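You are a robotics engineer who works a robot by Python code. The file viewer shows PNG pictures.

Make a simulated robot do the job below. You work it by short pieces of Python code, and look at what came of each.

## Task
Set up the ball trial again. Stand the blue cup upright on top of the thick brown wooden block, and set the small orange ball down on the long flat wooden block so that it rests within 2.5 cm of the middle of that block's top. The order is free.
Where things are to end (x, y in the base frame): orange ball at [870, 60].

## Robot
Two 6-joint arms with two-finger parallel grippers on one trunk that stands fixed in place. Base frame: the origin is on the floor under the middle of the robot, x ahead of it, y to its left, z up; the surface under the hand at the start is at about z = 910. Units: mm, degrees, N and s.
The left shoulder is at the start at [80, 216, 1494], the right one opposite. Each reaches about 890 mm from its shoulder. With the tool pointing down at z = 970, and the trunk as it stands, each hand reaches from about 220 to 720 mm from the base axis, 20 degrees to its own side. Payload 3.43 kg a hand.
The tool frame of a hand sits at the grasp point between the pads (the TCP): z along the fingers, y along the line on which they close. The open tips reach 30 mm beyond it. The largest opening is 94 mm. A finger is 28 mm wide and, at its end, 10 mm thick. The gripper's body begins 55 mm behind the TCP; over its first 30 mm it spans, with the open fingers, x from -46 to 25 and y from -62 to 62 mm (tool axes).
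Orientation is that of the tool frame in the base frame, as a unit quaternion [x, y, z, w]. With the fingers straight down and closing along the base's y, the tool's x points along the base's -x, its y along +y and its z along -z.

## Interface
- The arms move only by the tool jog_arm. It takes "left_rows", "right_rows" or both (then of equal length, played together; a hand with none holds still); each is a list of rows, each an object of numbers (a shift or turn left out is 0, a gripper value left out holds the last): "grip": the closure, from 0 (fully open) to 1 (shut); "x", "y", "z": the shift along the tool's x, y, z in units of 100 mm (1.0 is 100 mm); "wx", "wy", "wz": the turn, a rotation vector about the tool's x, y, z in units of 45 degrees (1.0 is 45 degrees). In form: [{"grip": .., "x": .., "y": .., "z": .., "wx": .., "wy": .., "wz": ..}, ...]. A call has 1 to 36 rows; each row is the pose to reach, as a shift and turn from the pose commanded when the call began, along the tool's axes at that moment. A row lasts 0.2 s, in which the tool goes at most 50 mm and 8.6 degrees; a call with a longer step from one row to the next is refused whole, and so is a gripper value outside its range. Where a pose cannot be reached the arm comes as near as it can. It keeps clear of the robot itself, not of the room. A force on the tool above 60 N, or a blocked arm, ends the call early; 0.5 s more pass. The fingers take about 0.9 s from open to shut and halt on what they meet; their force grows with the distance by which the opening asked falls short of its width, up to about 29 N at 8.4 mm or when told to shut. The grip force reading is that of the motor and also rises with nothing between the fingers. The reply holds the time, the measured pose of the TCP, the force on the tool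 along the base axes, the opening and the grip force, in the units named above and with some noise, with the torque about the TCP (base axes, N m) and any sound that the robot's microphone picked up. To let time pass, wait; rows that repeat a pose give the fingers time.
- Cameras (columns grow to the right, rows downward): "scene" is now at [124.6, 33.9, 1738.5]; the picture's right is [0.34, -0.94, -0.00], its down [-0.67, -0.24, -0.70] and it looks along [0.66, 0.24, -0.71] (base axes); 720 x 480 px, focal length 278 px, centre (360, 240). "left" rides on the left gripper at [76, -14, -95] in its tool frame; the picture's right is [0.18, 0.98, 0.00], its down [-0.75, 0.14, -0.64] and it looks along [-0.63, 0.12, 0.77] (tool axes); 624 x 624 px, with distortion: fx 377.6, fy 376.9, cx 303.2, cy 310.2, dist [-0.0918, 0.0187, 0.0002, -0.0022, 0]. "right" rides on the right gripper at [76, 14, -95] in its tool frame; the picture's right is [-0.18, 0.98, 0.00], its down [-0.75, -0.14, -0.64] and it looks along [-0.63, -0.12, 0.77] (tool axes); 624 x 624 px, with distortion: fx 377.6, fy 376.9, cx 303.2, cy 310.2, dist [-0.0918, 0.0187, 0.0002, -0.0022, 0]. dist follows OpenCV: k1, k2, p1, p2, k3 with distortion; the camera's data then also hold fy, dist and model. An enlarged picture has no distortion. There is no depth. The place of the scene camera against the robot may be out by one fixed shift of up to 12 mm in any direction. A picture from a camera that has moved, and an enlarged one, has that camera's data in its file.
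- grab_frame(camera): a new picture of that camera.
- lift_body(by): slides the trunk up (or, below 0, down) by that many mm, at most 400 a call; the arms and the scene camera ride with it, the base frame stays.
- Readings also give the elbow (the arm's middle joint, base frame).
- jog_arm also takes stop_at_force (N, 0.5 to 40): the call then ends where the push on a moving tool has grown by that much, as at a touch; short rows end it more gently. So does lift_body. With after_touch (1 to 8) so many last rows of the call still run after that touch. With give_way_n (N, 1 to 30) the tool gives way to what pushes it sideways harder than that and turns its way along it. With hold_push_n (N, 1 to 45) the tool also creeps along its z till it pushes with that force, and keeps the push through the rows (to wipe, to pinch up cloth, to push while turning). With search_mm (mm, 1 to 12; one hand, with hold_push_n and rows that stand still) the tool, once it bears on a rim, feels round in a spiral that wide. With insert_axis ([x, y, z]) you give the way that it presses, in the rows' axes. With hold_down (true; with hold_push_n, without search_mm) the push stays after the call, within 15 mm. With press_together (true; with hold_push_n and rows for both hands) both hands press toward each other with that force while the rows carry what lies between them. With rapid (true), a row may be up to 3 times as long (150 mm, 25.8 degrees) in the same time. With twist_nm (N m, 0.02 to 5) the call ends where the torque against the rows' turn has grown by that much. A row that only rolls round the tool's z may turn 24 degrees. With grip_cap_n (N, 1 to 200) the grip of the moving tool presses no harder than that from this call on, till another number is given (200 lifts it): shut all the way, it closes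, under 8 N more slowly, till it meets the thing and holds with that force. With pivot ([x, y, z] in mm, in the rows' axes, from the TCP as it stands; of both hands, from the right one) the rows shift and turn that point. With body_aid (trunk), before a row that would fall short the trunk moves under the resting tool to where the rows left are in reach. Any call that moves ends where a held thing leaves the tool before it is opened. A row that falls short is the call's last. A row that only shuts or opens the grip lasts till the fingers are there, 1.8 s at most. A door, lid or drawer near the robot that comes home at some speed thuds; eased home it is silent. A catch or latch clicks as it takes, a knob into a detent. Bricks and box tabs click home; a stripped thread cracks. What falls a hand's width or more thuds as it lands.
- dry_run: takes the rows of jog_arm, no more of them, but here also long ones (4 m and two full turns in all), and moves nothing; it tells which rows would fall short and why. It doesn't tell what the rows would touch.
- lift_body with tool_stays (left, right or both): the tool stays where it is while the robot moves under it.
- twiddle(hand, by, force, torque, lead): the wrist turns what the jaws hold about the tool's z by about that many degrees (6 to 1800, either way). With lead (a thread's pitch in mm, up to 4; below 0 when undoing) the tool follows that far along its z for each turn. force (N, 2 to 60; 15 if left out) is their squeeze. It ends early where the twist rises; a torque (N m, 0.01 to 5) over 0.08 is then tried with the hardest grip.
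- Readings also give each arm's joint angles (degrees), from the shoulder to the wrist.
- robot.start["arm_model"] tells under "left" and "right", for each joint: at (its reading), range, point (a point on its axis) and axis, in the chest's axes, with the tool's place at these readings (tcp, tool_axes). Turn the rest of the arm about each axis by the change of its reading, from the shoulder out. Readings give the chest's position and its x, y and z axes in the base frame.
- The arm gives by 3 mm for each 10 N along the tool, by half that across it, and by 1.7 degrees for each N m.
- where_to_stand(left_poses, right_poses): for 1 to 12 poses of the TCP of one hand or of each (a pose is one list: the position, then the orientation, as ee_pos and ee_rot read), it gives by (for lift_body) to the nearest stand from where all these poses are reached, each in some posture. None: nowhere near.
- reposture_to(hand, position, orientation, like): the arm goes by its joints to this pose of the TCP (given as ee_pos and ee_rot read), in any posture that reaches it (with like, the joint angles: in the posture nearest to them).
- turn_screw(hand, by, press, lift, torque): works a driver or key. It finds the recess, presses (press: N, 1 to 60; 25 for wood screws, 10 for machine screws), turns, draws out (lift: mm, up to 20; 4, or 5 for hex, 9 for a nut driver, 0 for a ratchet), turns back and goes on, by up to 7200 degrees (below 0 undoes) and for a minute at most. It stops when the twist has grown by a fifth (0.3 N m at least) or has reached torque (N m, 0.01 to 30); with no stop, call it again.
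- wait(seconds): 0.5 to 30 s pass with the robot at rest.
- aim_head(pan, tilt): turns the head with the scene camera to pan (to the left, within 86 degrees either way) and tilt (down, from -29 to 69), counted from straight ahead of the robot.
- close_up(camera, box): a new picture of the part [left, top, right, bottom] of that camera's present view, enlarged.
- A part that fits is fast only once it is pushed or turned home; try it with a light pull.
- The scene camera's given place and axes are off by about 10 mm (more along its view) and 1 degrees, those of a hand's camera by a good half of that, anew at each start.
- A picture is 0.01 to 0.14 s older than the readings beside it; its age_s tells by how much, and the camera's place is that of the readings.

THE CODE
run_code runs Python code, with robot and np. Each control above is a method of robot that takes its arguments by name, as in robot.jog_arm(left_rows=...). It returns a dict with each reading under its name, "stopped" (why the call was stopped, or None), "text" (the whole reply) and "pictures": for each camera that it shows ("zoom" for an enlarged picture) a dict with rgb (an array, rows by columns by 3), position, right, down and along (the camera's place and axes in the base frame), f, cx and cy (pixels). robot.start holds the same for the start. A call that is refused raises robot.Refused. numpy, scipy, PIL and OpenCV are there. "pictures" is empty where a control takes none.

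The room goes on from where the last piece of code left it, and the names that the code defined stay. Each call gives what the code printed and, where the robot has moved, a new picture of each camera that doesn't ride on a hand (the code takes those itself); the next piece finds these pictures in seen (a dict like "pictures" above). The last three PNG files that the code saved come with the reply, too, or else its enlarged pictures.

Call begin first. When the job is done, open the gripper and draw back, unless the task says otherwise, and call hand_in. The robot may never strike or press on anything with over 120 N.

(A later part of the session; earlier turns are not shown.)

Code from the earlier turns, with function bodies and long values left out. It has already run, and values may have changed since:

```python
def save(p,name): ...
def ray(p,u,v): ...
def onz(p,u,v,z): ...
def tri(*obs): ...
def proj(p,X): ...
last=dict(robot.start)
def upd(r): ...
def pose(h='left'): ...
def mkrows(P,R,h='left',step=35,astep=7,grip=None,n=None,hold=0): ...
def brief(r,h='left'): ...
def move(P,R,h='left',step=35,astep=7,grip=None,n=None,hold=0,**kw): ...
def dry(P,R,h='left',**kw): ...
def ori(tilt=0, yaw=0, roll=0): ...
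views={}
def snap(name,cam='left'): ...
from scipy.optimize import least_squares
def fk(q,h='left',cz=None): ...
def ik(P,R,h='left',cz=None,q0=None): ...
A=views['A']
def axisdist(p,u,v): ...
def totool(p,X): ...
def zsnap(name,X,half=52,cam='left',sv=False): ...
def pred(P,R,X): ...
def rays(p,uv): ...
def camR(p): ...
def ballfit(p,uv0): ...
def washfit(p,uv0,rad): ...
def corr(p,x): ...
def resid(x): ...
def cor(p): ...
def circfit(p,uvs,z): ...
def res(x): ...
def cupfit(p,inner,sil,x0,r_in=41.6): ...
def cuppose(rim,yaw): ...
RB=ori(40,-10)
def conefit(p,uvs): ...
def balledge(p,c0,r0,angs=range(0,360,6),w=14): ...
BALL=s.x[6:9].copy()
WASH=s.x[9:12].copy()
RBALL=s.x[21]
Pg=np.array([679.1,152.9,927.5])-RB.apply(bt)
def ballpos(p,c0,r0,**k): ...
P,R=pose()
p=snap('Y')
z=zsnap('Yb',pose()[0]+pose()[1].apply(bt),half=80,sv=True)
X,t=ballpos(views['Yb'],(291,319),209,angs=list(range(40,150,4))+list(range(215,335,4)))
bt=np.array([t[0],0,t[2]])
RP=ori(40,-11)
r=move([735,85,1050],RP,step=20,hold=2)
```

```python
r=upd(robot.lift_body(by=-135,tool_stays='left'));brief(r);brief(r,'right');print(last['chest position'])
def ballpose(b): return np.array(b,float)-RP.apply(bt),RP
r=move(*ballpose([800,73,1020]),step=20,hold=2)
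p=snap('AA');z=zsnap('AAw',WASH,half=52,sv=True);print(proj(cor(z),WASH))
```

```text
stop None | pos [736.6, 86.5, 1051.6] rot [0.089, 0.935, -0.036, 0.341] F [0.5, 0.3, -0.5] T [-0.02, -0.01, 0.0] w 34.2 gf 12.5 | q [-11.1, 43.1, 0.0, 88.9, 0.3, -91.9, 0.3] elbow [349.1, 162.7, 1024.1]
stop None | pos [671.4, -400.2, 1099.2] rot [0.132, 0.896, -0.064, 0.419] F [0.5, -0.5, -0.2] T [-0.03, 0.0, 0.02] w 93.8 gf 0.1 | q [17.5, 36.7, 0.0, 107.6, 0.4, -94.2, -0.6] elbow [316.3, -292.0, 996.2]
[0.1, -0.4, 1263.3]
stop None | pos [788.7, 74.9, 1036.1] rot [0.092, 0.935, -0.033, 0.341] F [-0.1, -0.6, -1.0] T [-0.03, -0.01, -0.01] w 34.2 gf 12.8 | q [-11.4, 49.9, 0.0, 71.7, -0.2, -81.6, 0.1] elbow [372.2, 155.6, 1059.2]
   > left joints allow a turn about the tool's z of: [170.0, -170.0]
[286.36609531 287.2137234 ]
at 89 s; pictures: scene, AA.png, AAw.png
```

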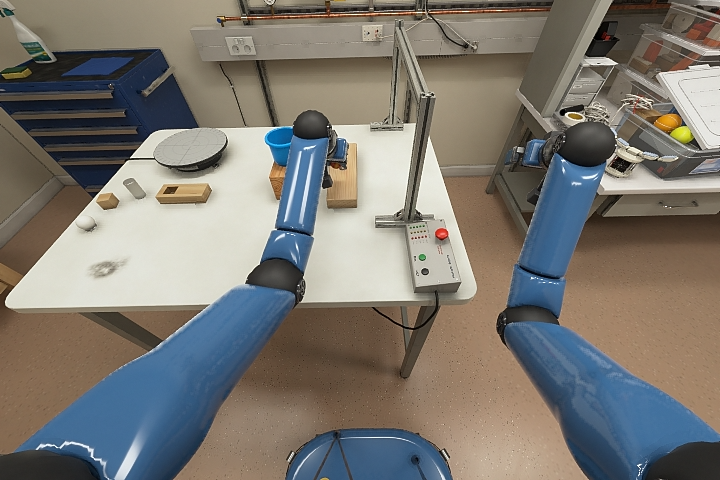

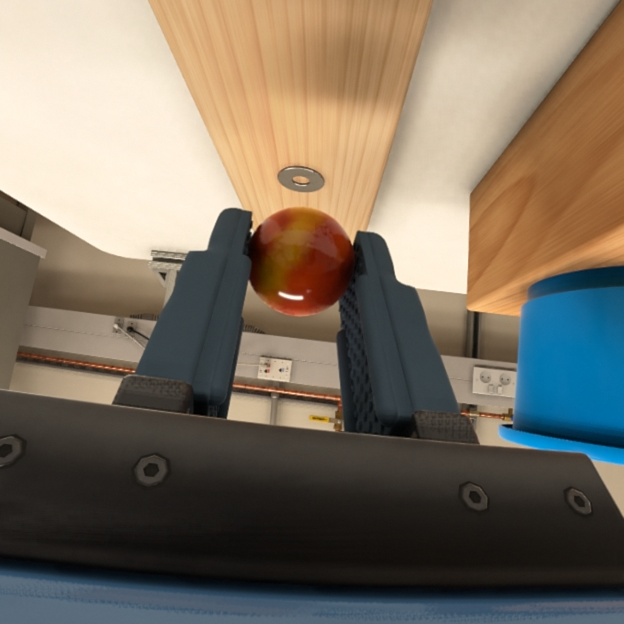

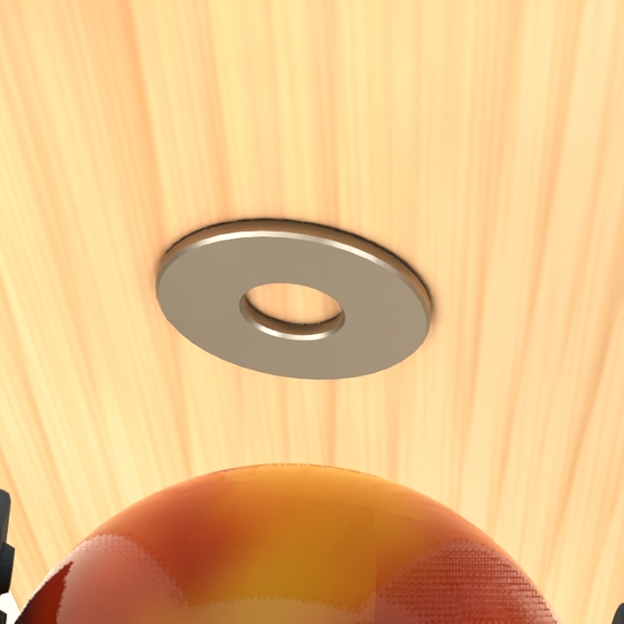

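```python
for nm,b in [('AB',[872,60,1045]),('AC',[868,25,1005]),('AD',[870,60,1000])]:
    r=move(*ballpose(b),step=18,hold=3)
    z=zsnap(nm+'w',WASH,half=52,sv=True);print(proj(cor(z),WASH))
```

```text
stop None | pos [862.3, 60.7, 1064.0] rot [0.092, 0.935, -0.033, 0.341] F [-0.1, 0.2, -0.4] T [-0.01, 0.04, 0.01] w 34.2 gf 12.2 | q [-11.2, 68.4, 0.0, 38.4, -0.2, -66.8, 0.1] elbow [425.0, 145.7, 1165.3]
   > left joints allow a turn about the tool's z of: [170.0, -170.0]
[290.84870751 124.78769207]
stop None | pos [858.0, 27.6, 1020.7] rot [0.087, 0.935, -0.031, 0.341] F [0.7, 0.4, -0.4] T [-0.02, 0.05, 0.0] w 34.2 gf 13.0 | q [-14.2, 67.7, 0.0, 32.2, -2.8, -60.0, 4.1] elbow [419.0, 130.3, 1159.2]
   > left joints allow a turn about the tool's z of: [170.0, -160.0]
[321.35275017 262.81232254]
stop None | pos [861.8, 62.1, 1018.5] rot [0.091, 0.936, -0.032, 0.339] F [-0.1, -0.8, -0.7] T [0.03, 0.0, -0.04] w 34.2 gf 12.5 | q [-11.2, 65.7, 0.0, 35.9, -0.2, -61.7, 0.2] elbow [420.5, 148.1, 1151.8]
   > left joints allow a turn about the tool's z of: [170.0, -170.0]
[281.3961493  259.99132347]
at 93 s; pictures: scene, ABw.png, ACw.png, ADw.png
```

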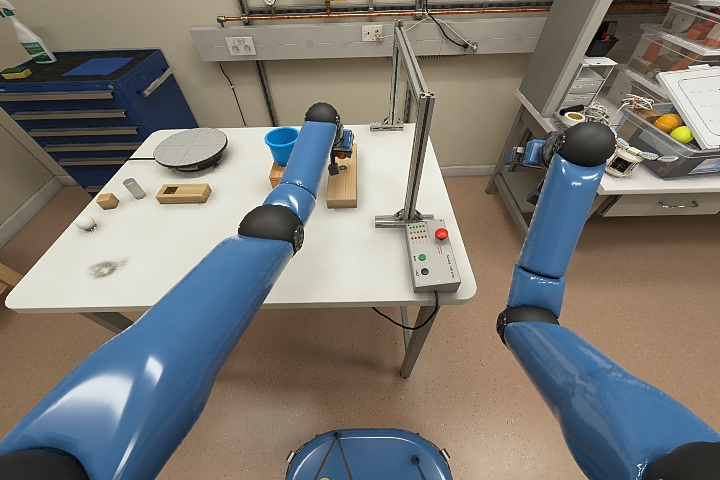

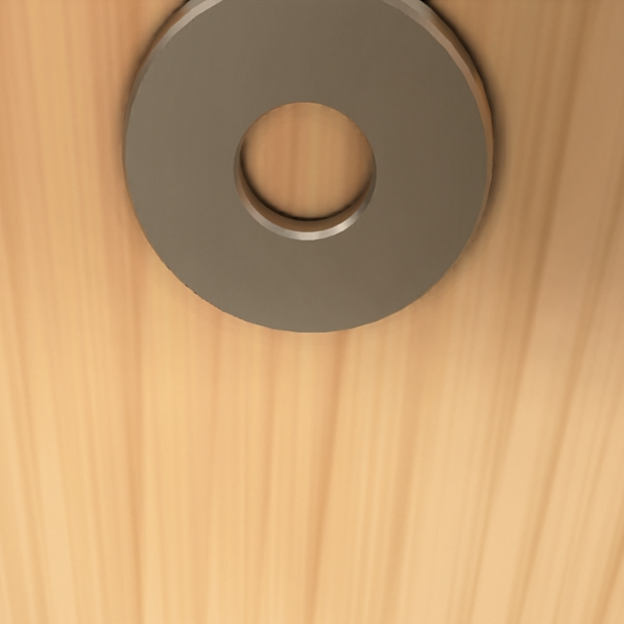

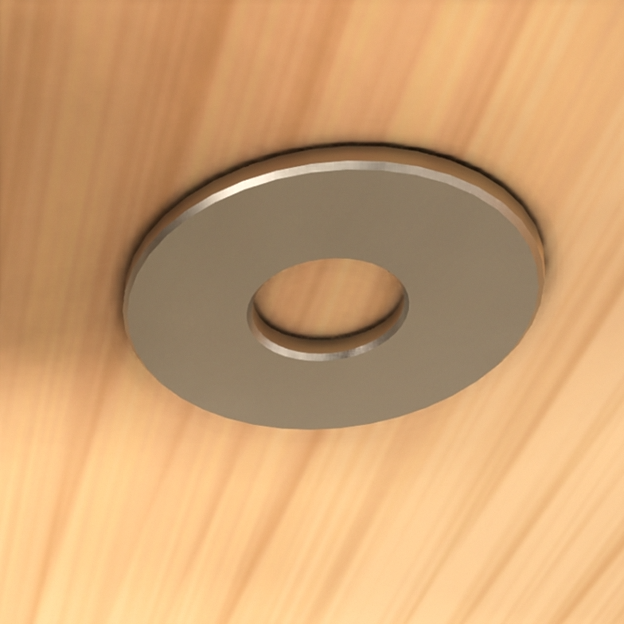

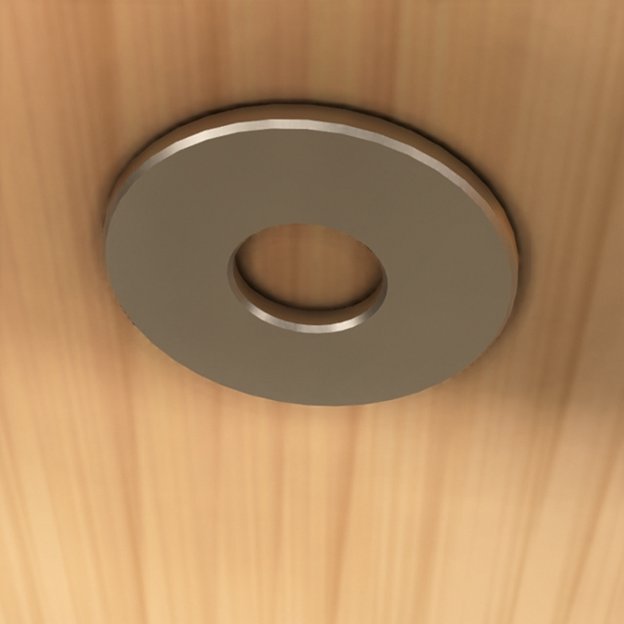

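```python
wo=[('AAw',292.3,312),('ABw',305.5,173),('ACw',328.5,311),('ADw',307.5,279.5)]
W2,e=tri(*[(cor(views[n]),u,v) for n,u,v in wo]);print(W2,e)
print([onz(cor(views[n]),u,v,W2[2]).round(1) for n,u,v in wo])
print([onz(cor(views[n]),u,v,947).round(1) for n,u,v in wo])
q=cor(views['ADw']);print('OD',np.linalg.norm(onz(q,105,250,W2[2])-onz(q,515,285,W2[2])),'ID',np.linalg.norm(onz(q,228,272,W2[2])-onz(q,388,285,W2[2])))
for P,t,y in [([760,-270,1040],35,70),([740,-280,1040],35,60),([720,-290,1040],40,60)]:
    R=ori(t,y);print(P,ik(np.array(P,float),R,h='right'))
    cp=np.array([76,14,-95.]);ax=np.array([[-0.1834,0.983,0],[-0.7536,-0.1406,-0.6422],[-0.6312,-0.1178,0.7666]])
    p=dict(position=np.array(P)+R.apply(cp),right=R.apply(ax[0]),down=R.apply(ax[1]),along=R.apply(ax[2]),f=377.6,fy=376.9,cx=303.2,cy=310.2,dist=A['dist'])
    print(p['position'].round(),proj(p,WASH))
```

```text
[871.9  61.  947.9] [0.6, 0.3, 0.6, 1.3]
[array([872.4,  60.4, 947.9]), array([872.3,  61. , 947.9]), array([873. ,  61.2, 947.9]), array([870. ,  61.6, 947.9])]
[array([874. ,  60.2, 947. ]), array([873.1,  61. , 947. ]), array([874.2,  61.4, 947. ]), array([871.2,  61.5, 947. ])]
OD 25.90380933023394 ID 10.186502571092621
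[760, -270, 1040] (array([  14.4,   66.1,    0. ,   40.8,   35.5, -100.6,  -75.6]), 0.0, array([[ 415., -302., 1151.],
       [ 720., -381., 1208.]]))
[ 707. -375. 1074.] [344.30575815 305.59366956]
[740, -280, 1040] (array([  15.4,   57. ,    0. ,   59.9,   34.9, -104. ,  -62.8]), 0.0, array([[ 392., -302., 1097.],
       [ 681., -382., 1208.]]))
[ 670. -374. 1074.] [381.56046579 302.70386417]
[720, -290, 1040] (array([  18.1,   52.5,    0. ,   67.1,   40.7, -105.2,  -61.9]), 0.0, array([[ 374., -313., 1072.],
       [ 654., -404., 1197.]]))
[ 648. -386. 1064.] [368.10496909 282.66078619]
at 93 s; pictures: none, as the robot has not moved
```

```python
RR=ori(35,70)
d=dry([765,-290,1040],RR,h='right',astep=5)
if 'every row' in d['text']:
    r=move([765,-290,1040],RR,h='right',astep=5,hold=2)
WT=np.array([871,60.7,947.4])
r=move(*ballpose(WT+[0,0,16.8+8]),step=8,hold=3)
pr=snap('RA','right')
zr=zsnap('RAz',WT+[0,0,15],half=45,cam='right',sv=True)
zl=zsnap('AEz',WT+[0,0,14],half=90,sv=True)
```

```text
every row is in reach
stop None | pos [765.8, -288.2, 1040.7] rot [-0.547, 0.782, 0.172, 0.245] F [-0.6, 0.5, 0.4] T [0.01, 0.01, 0.04] w 93.8 gf 0.1 | q [15.8, 70.1, 0.0, 32.5, 35.2, -98.0, -79.3] elbow [423.0, -312.3, 1175.0]
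   > right joints allow a turn about the tool's z of: [250.0, -90.0]
stop None | pos [861.7, 61.5, 988.9] rot [0.091, 0.936, -0.032, 0.339] F [0.4, -0.9, -0.9] T [-0.02, 0.01, 0.01] w 34.2 gf 12.5 | q [-11.2, 65.2, 0.0, 31.7, -0.2, -57.0, 0.2] elbow [418.8, 150.1, 1142.6]
   > left joints allow a turn about the tool's z of: [170.0, -170.0]
at 99 s; pictures: scene, RA.png, RAz.png, AEz.png
```

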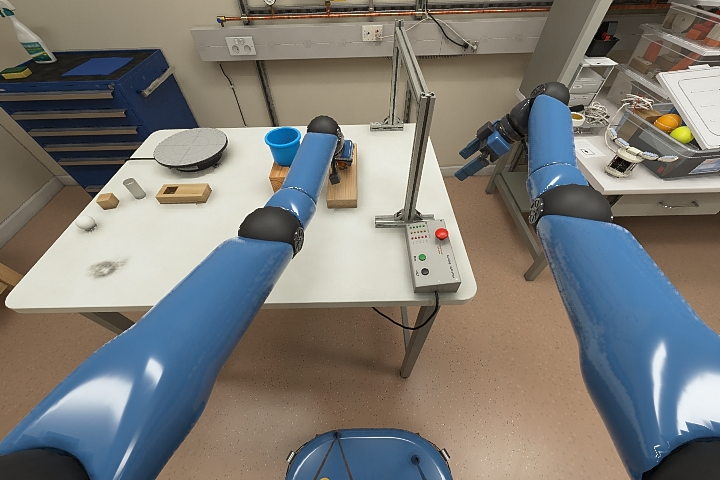

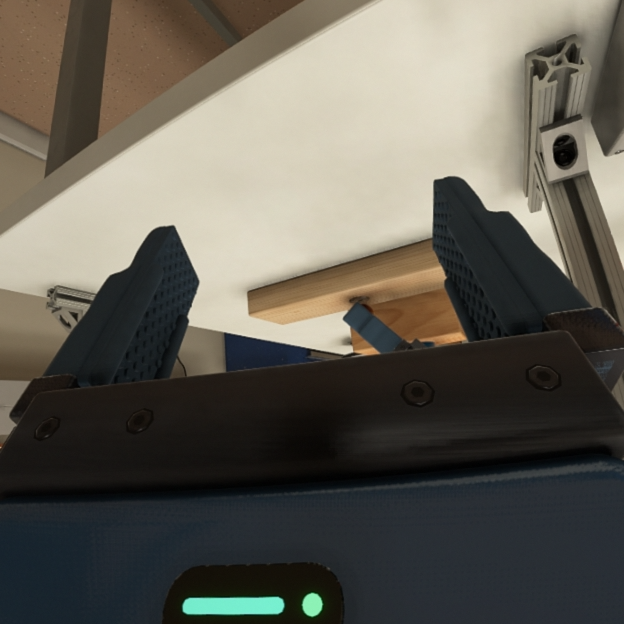

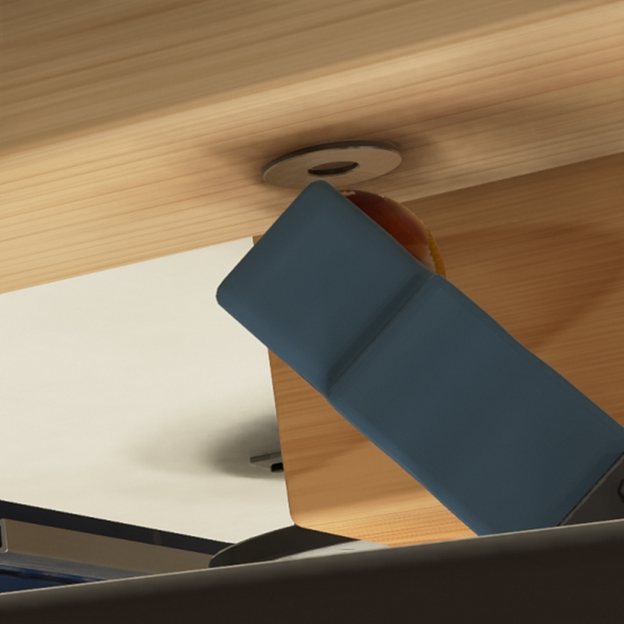

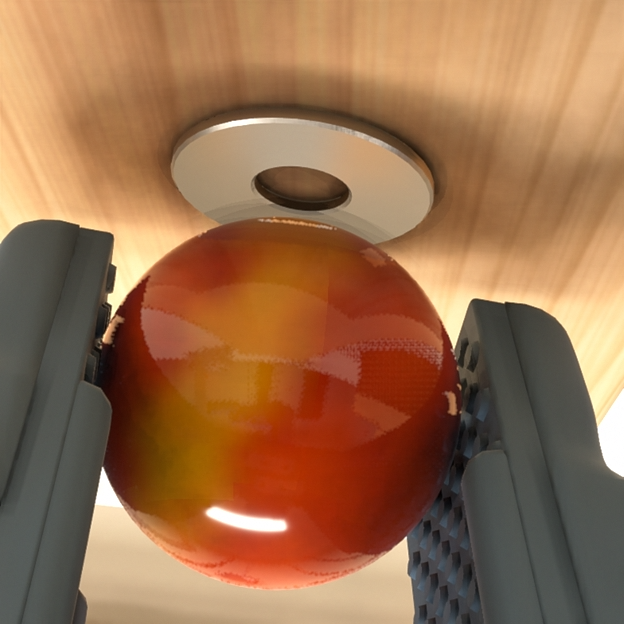

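```python
def arcdir(p,uvs,dist):
    d=rays(p,uvs);ang=np.arcsin(17.5/dist)
    def f(x):
        a=np.r_[x,1];a/=np.linalg.norm(a);return (np.arccos(np.clip(d@a,-1,1))-ang)*p['f']
    return f
def relative(zl,wl,bl,zr,wr,arc,br0):
    ql=cor(zl);out=[]
    a,ang=balledge(zl,*bl,angs=list(range(50,140,4))+list(range(205,250,4))+list(range(300,335,4)))
    dw=rays(zl,[wl])[0]
    rng=np.linalg.norm(WT-ql['position'])
    print('left only',(camR(ql)@(a*17.5/np.sin(ang)-dw*rng)).round(1),'range',round(rng,1),round(17.5/np.sin(ang),1))
    ol=WT-camR(ql)@dw*rng;dl=camR(ql)@a
    dwr=rays(zr,[wr])[0];rr=np.linalg.norm(WT-zr['position'])
    s=least_squares(arcdir(zr,arc,rr-6),rays(zr,[br0])[0][:2]/rays(zr,[br0])[0][2]);b=np.r_[s.x,1];b/=np.linalg.norm(b)
    print('arc',s.fun.round(1),zr['cx']+zr['f']*s.x[0],zr['cy']+zr['f']*s.x[1])
    or_=WT-camR(zr)@dwr*rr;dr=camR(zr)@b
    Am=np.zeros((3,3));bm=np.zeros(3)
    for o,d in((ol,dl),(or_,dr)):
        M=np.eye(3)-np.outer(d,d);Am+=M;bm+=M@o
    X=np.linalg.solve(Am,bm);print('both',(X-WT).round(1),[round(np.linalg.norm(np.cross(X-o,d)),1) for o,d in((ol,dl),(or_,dr))]);return X-WT
off=relative(zl,(301.5,189),((282,404),184),zr,(333,167.5),[(342,191.5),(362,190.5),(385,196.5),(410,211),(430,234),(441,256),(446,276)],(355,282))
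print(onz(cor(zl),301.5,189,947.4), pose()[0]+pose()[1].apply(bt))
q=cor(zl);print('OD',np.linalg.norm(onz(q,171,168,947.4)-onz(q,434,203,947.4)))
```

```text
n 36 sd 0.45
left only [-2.4  0.4 23.8] range 134.8 123.6
arc [-0.6  0.7  0.3  0.  -0.7 -0.3  0.6] 350.55040579156747 284.01127191486484
both [ 0.1  0.1 22.9] [np.float64(0.1), np.float64(0.0)]
[872.56615532  60.19989407 947.4       ] [871.08397278  59.69629981 971.36427968]
OD 26.97177417924373
at 99 s; pictures: none, as the robot has not moved
```

```python
P,R=pose()
r=upd(robot.wait(seconds=0.6));brief(r)
r=move(pose()[0]+[0,0,-9],pose()[1],step=0.5,stop_at_force=2)
r=upd(robot.wait(seconds=1));brief(r)
zr=zsnap('RBz',WT+[0,0,15],half=45,cam='right',sv=True)
zl=zsnap('AFz',WT+[0,0,14],half=90,sv=True)
```

```text
stop None | pos [861.6, 61.5, 988.8] rot [0.091, 0.936, -0.032, 0.339] F [-0.6, -0.2, -0.8] T [0.02, 0.02, 0.0] w 34.2 gf 12.0 | q [-11.2, 65.2, 0.0, 31.7, -0.2, -57.0, 0.2] elbow [418.8, 150.1, 1142.6]
stop stopped in row 14 (left hand): the force on the tool changed by as much as was asked; the commanded pose now lies on the row's line, as far along as the tool got | pos [861.9, 61.7, 984.6] rot [0.091, 0.936, -0.032, 0.339] F [-0.1, 0.0, -0.5] T [-0.01, 0.04, -0.03] w 34.2 gf 12.5 | q [-11.2, 65.4, 0.0, 30.5, -0.2, -55.9, 0.2] elbow [418.9, 149.0, 1147.6]
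   > left joints allow a turn about the tool's z of: [170.0, -170.0]
   > stopped in row 14 (left hand): the force on the tool changed by as much as was asked; the commanded pose now lies on the row's line, as far along as the tool got
stop None | pos [861.4, 61.6, 984.8] rot [0.091, 0.936, -0.032, 0.339] F [0.7, -0.3, 0.2] T [0.01, 0.0, 0.03] w 34.2 gf 12.1 | q [-11.2, 65.0, 0.0, 31.2, -0.3, -56.3, 0.3] elbow [417.0, 150.7, 1141.5]
at 103 s; pictures: scene, RBz.png, AFz.png
```

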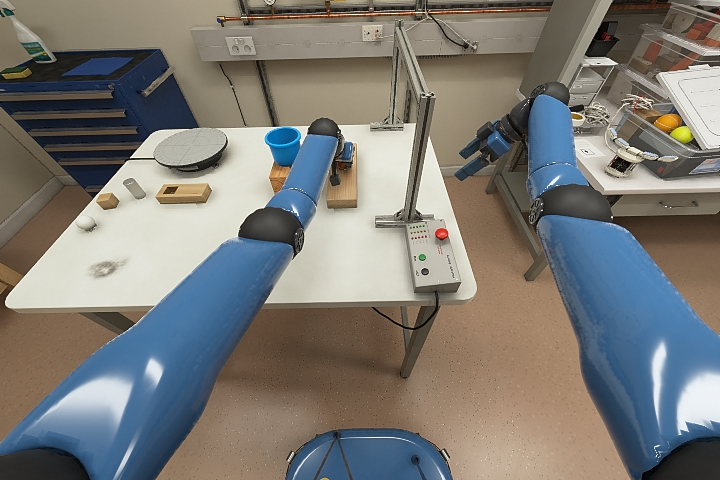

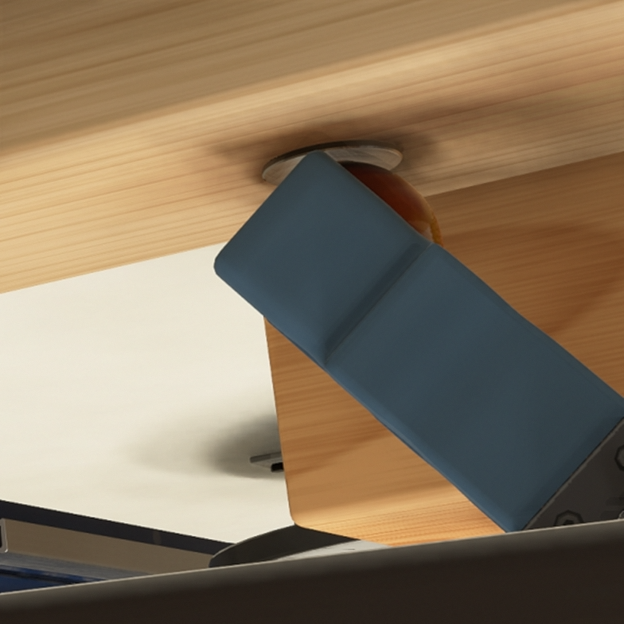

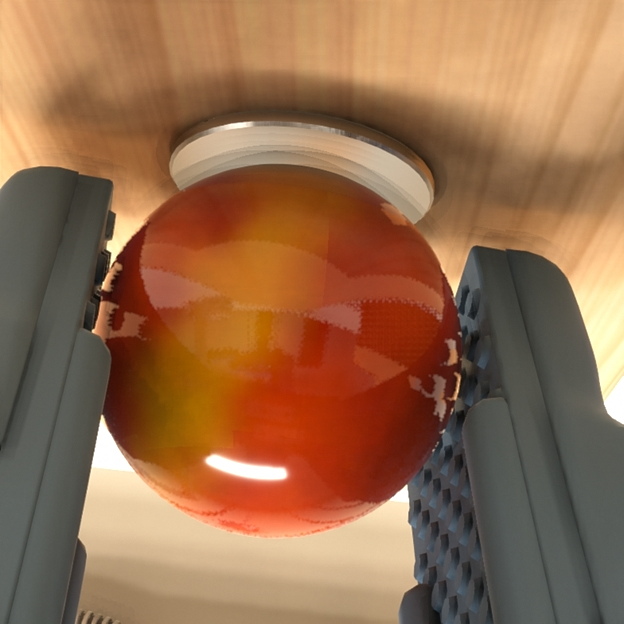

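```python
off=relative(zl,(301,191),((283,351),184),zr,(333,167.5),[(342,162.5),(360,162),(383,168),(408,183),(428,205),(438,226),(443,246)],(352,254))
if np.hypot(*off[:2])<2 and off[2]<18:
    rows=[{'grip':float(g)} for g in [0.70,0.68,0.66,0.65,0.64,0.63,0.62,0.61,0.60,0.59,0.58,0.56,0.54,0.51,0.48,0.45,0.45,0.45]]
    r=upd(robot.jog_arm(left_rows=rows));brief(r)
    r=upd(robot.wait(seconds=2));brief(r)
    zl=zsnap('AGz',WT+[0,0,14],half=90,sv=True)
```

```text
n 36 sd 0.53
left only [-2.  -0.2 17.6] range 131.7 123.6
arc [-0.5  0.5  0.3 -0.2 -0.2 -0.3  0.4] 347.9745651435802 255.304532976716
both [-0.4 -0.3 17.3] [np.float64(0.2), np.float64(0.2)]
stop None | pos [861.8, 61.3, 984.4] rot [0.089, 0.935, -0.034, 0.341] F [-0.4, 0.4, -0.4] T [0.03, 0.02, -0.02] w 51.7 gf 0.1 | q [-11.2, 65.1, 0.0, 30.9, 0.0, -55.9, 0.3] elbow [417.0, 150.7, 1141.5]
   > left joints allow a turn about the tool's z of: [170.0, -170.0]
stop None | pos [861.8, 61.3, 984.3] rot [0.089, 0.935, -0.034, 0.341] F [-0.2, -0.3, -0.4] T [0.01, 0.0, -0.01] w 51.7 gf 0.1 | q [-11.2, 65.1, 0.0, 30.9, 0.0, -55.9, 0.3] elbow [417.0, 150.7, 1141.5]
at 110 s; pictures: scene, AGz.png
```

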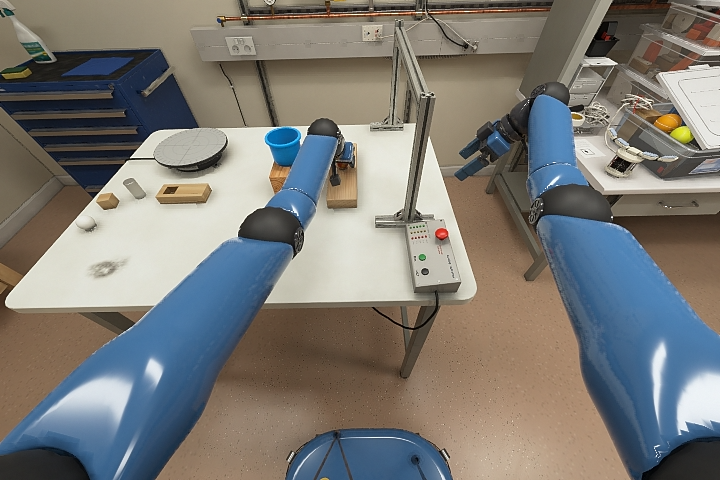

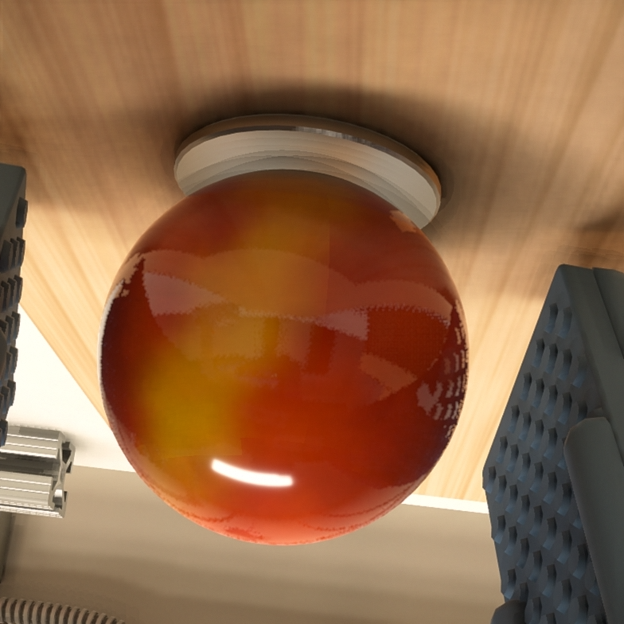

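```python
r=upd(robot.jog_arm(left_rows=[{'grip':g} for g in (0.38,0.3,0.3)]));brief(r)
P,R=pose()
r=move(P+[-20,3,45],R,step=8)
r=move([760,80,1080],RP,step=20,grip=0.0)
r=move([700,-390,1100],ori(45,0),h='right',astep=6)
r=upd(robot.lift_body(by=150));brief(r)
r=move([660,130,1180],ori(28,-8),step=25,hold=2)
r=upd(robot.wait(seconds=5))
p=snap('END')
z=robot.close_up(camera='scene',box=[260,140,380,250]);save(z['pictures']['zoom'],'z.png')
```

```text
stop None | pos [861.6, 62.1, 984.4] rot [0.089, 0.935, -0.034, 0.341] F [-0.3, -0.1, 0.8] T [0.0, -0.02, 0.01] w 65.9 gf 0.0 | q [-11.1, 64.9, 0.0, 31.3, 0.1, -56.1, 0.2] elbow [413.6, 150.0, 1141.4]
   > left joints allow a turn about the tool's z of: [170.0, -170.0]
stop None | pos [839.8, 65.4, 1030.6] rot [0.089, 0.935, -0.034, 0.341] F [0.0, -0.1, 0.5] T [0.02, -0.05, 0.0] w 65.9 gf 0.2 | q [-11.2, 59.9, 0.0, 50.1, 0.0, -69.8, 0.3] elbow [404.4, 150.0, 1112.9]
   > left joints allow a turn about the tool's z of: [170.0, -170.0]
stop None | pos [759.9, 79.5, 1079.3] rot [0.088, 0.935, -0.034, 0.342] F [-0.1, -0.5, 0.0] T [0.04, 0.0, -0.03] w 93.7 gf 0.1 | q [-11.4, 49.0, 0.0, 82.2, -0.1, -91.1, 0.4] elbow [372.7, 156.9, 1052.2]
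   > left joints allow a turn about the tool's z of: [170.0, -170.0]
stop None | pos [701.1, -390.8, 1098.9] rot [0.002, 0.923, 0.001, 0.385] F [0.4, -0.1, 0.3] T [0.02, 0.02, -0.02] w 93.8 gf 0.0 | q [20.3, 43.0, 0.0, 97.1, 14.5, -96.5, -12.8] elbow [338.4, -307.8, 1024.9]
   > right joints allow a turn about the tool's z of: [180.0, -160.0]
stop None | pos [761.2, 78.8, 1228.5] rot [0.089, 0.935, -0.034, 0.341] F [0.1, -0.3, -0.9] T [0.04, -0.01, -0.01] w 93.7 gf 0.1 | q [-11.4, 49.2, 0.0, 82.0, -0.1, -91.1, 0.4] elbow [373.2, 155.9, 1206.9]
stop None | pos [660.2, 129.9, 1182.1] rot [0.069, 0.968, -0.016, 0.239] F [0.1, 0.1, 0.2] T [0.0, -0.01, 0.0] w 93.7 gf 0.0 | q [-8.5, 38.1, 0.0, 100.6, -0.3, -110.8, 0.2] elbow [332.6, 176.9, 1147.7]
   > left joints allow a turn about the tool's z of: [170.0, -170.0]
at 126 s; pictures: scene, END.png, z.png
```

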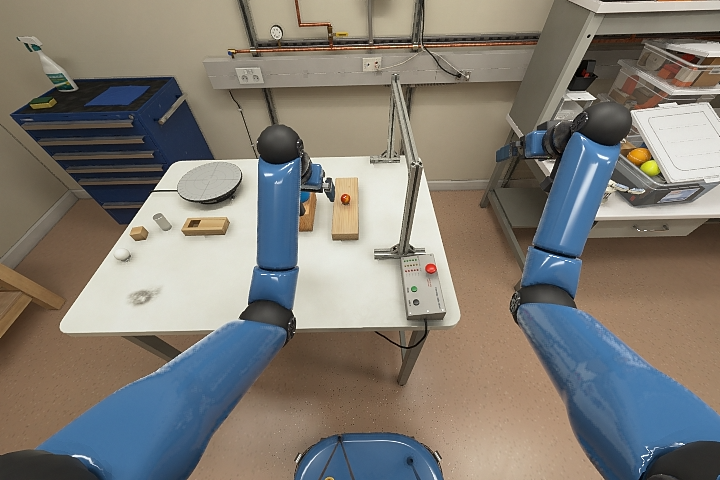

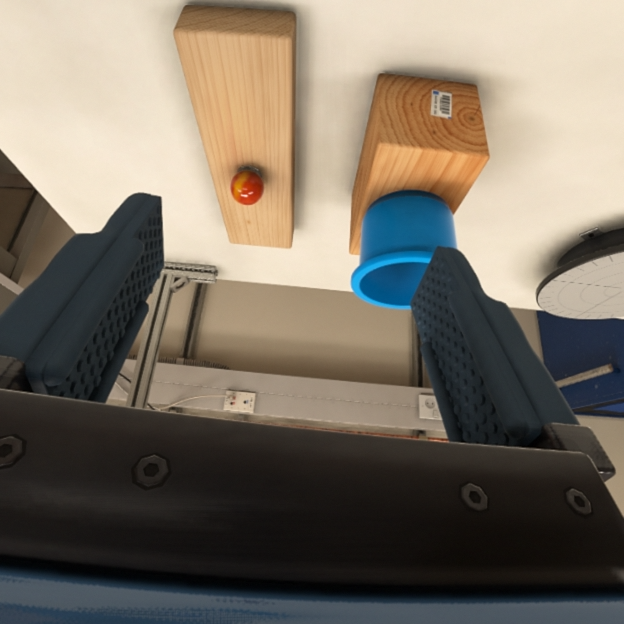

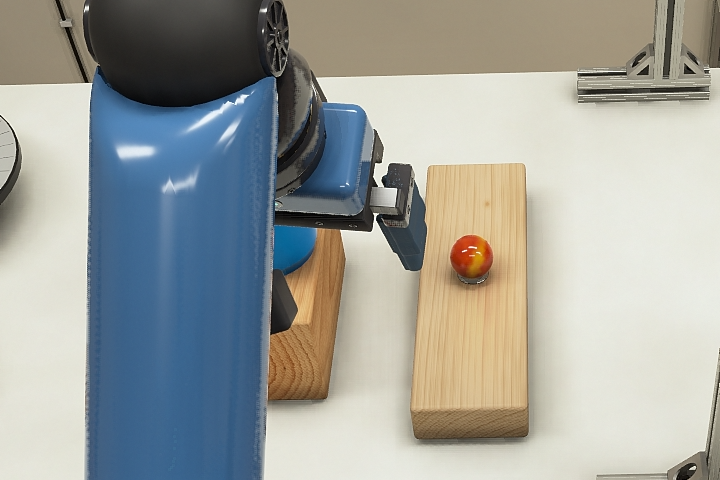

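```python
Ec=cor(views['END'])
a,ang,sd=ballfit(views['END'],(247,187));d=camR(Ec)@a;print('ball',(Ec['position']+d*(964-Ec['position'][2])/d[2]).round(1))
cs=[onz(Ec,u,v,945) for u,v in [(174,30),(293,38),(291,247),(230,242)]];print('flat top middle',np.mean(cs,0).round(1))
r=move([590,300,1190],ori(42,8),step=25,hold=1)
r=upd(robot.wait(seconds=8))
z=robot.close_up(camera='scene',box=[260,150,380,250]);save(z['pictures']['zoom'],'z.png')
```

```text
ball [872.1  59.8 964. ]
flat top middle [869.3  61.7 945. ]
stop None | pos [586.8, 302.6, 1188.9] rot [-0.065, 0.931, 0.026, 0.359] F [0.6, 0.1, -0.4] T [-0.01, 0.0, -0.01] w 93.7 gf 0.0 | q [10.3, 22.9, 0.0, 124.7, 1.6, -105.4, -1.3] elbow [252.0, 249.3, 1094.1]
   > left joints allow a turn about the tool's z of: [170.0, -170.0]
at 136 s; pictures: scene, z.png
```

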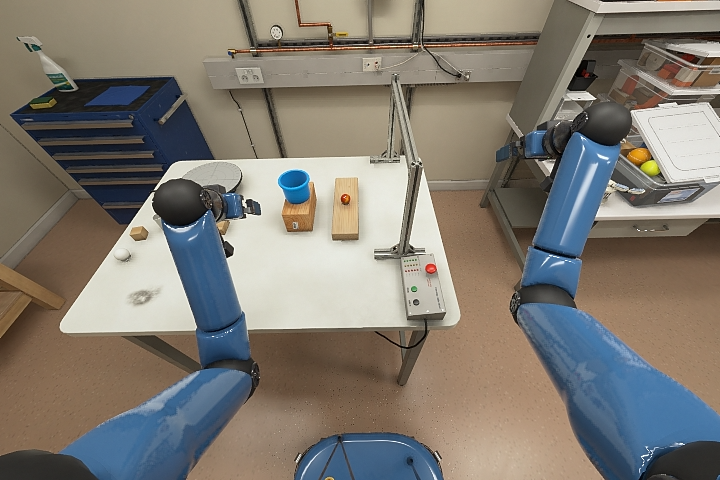

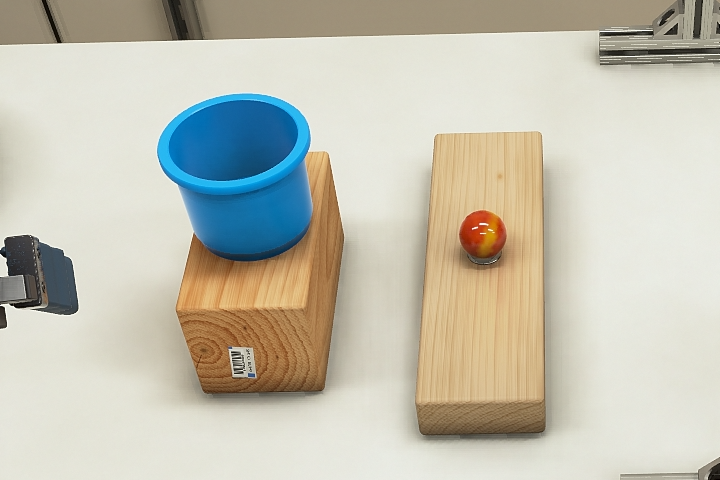

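Request:
hand_in()

```text
Handed in.
```

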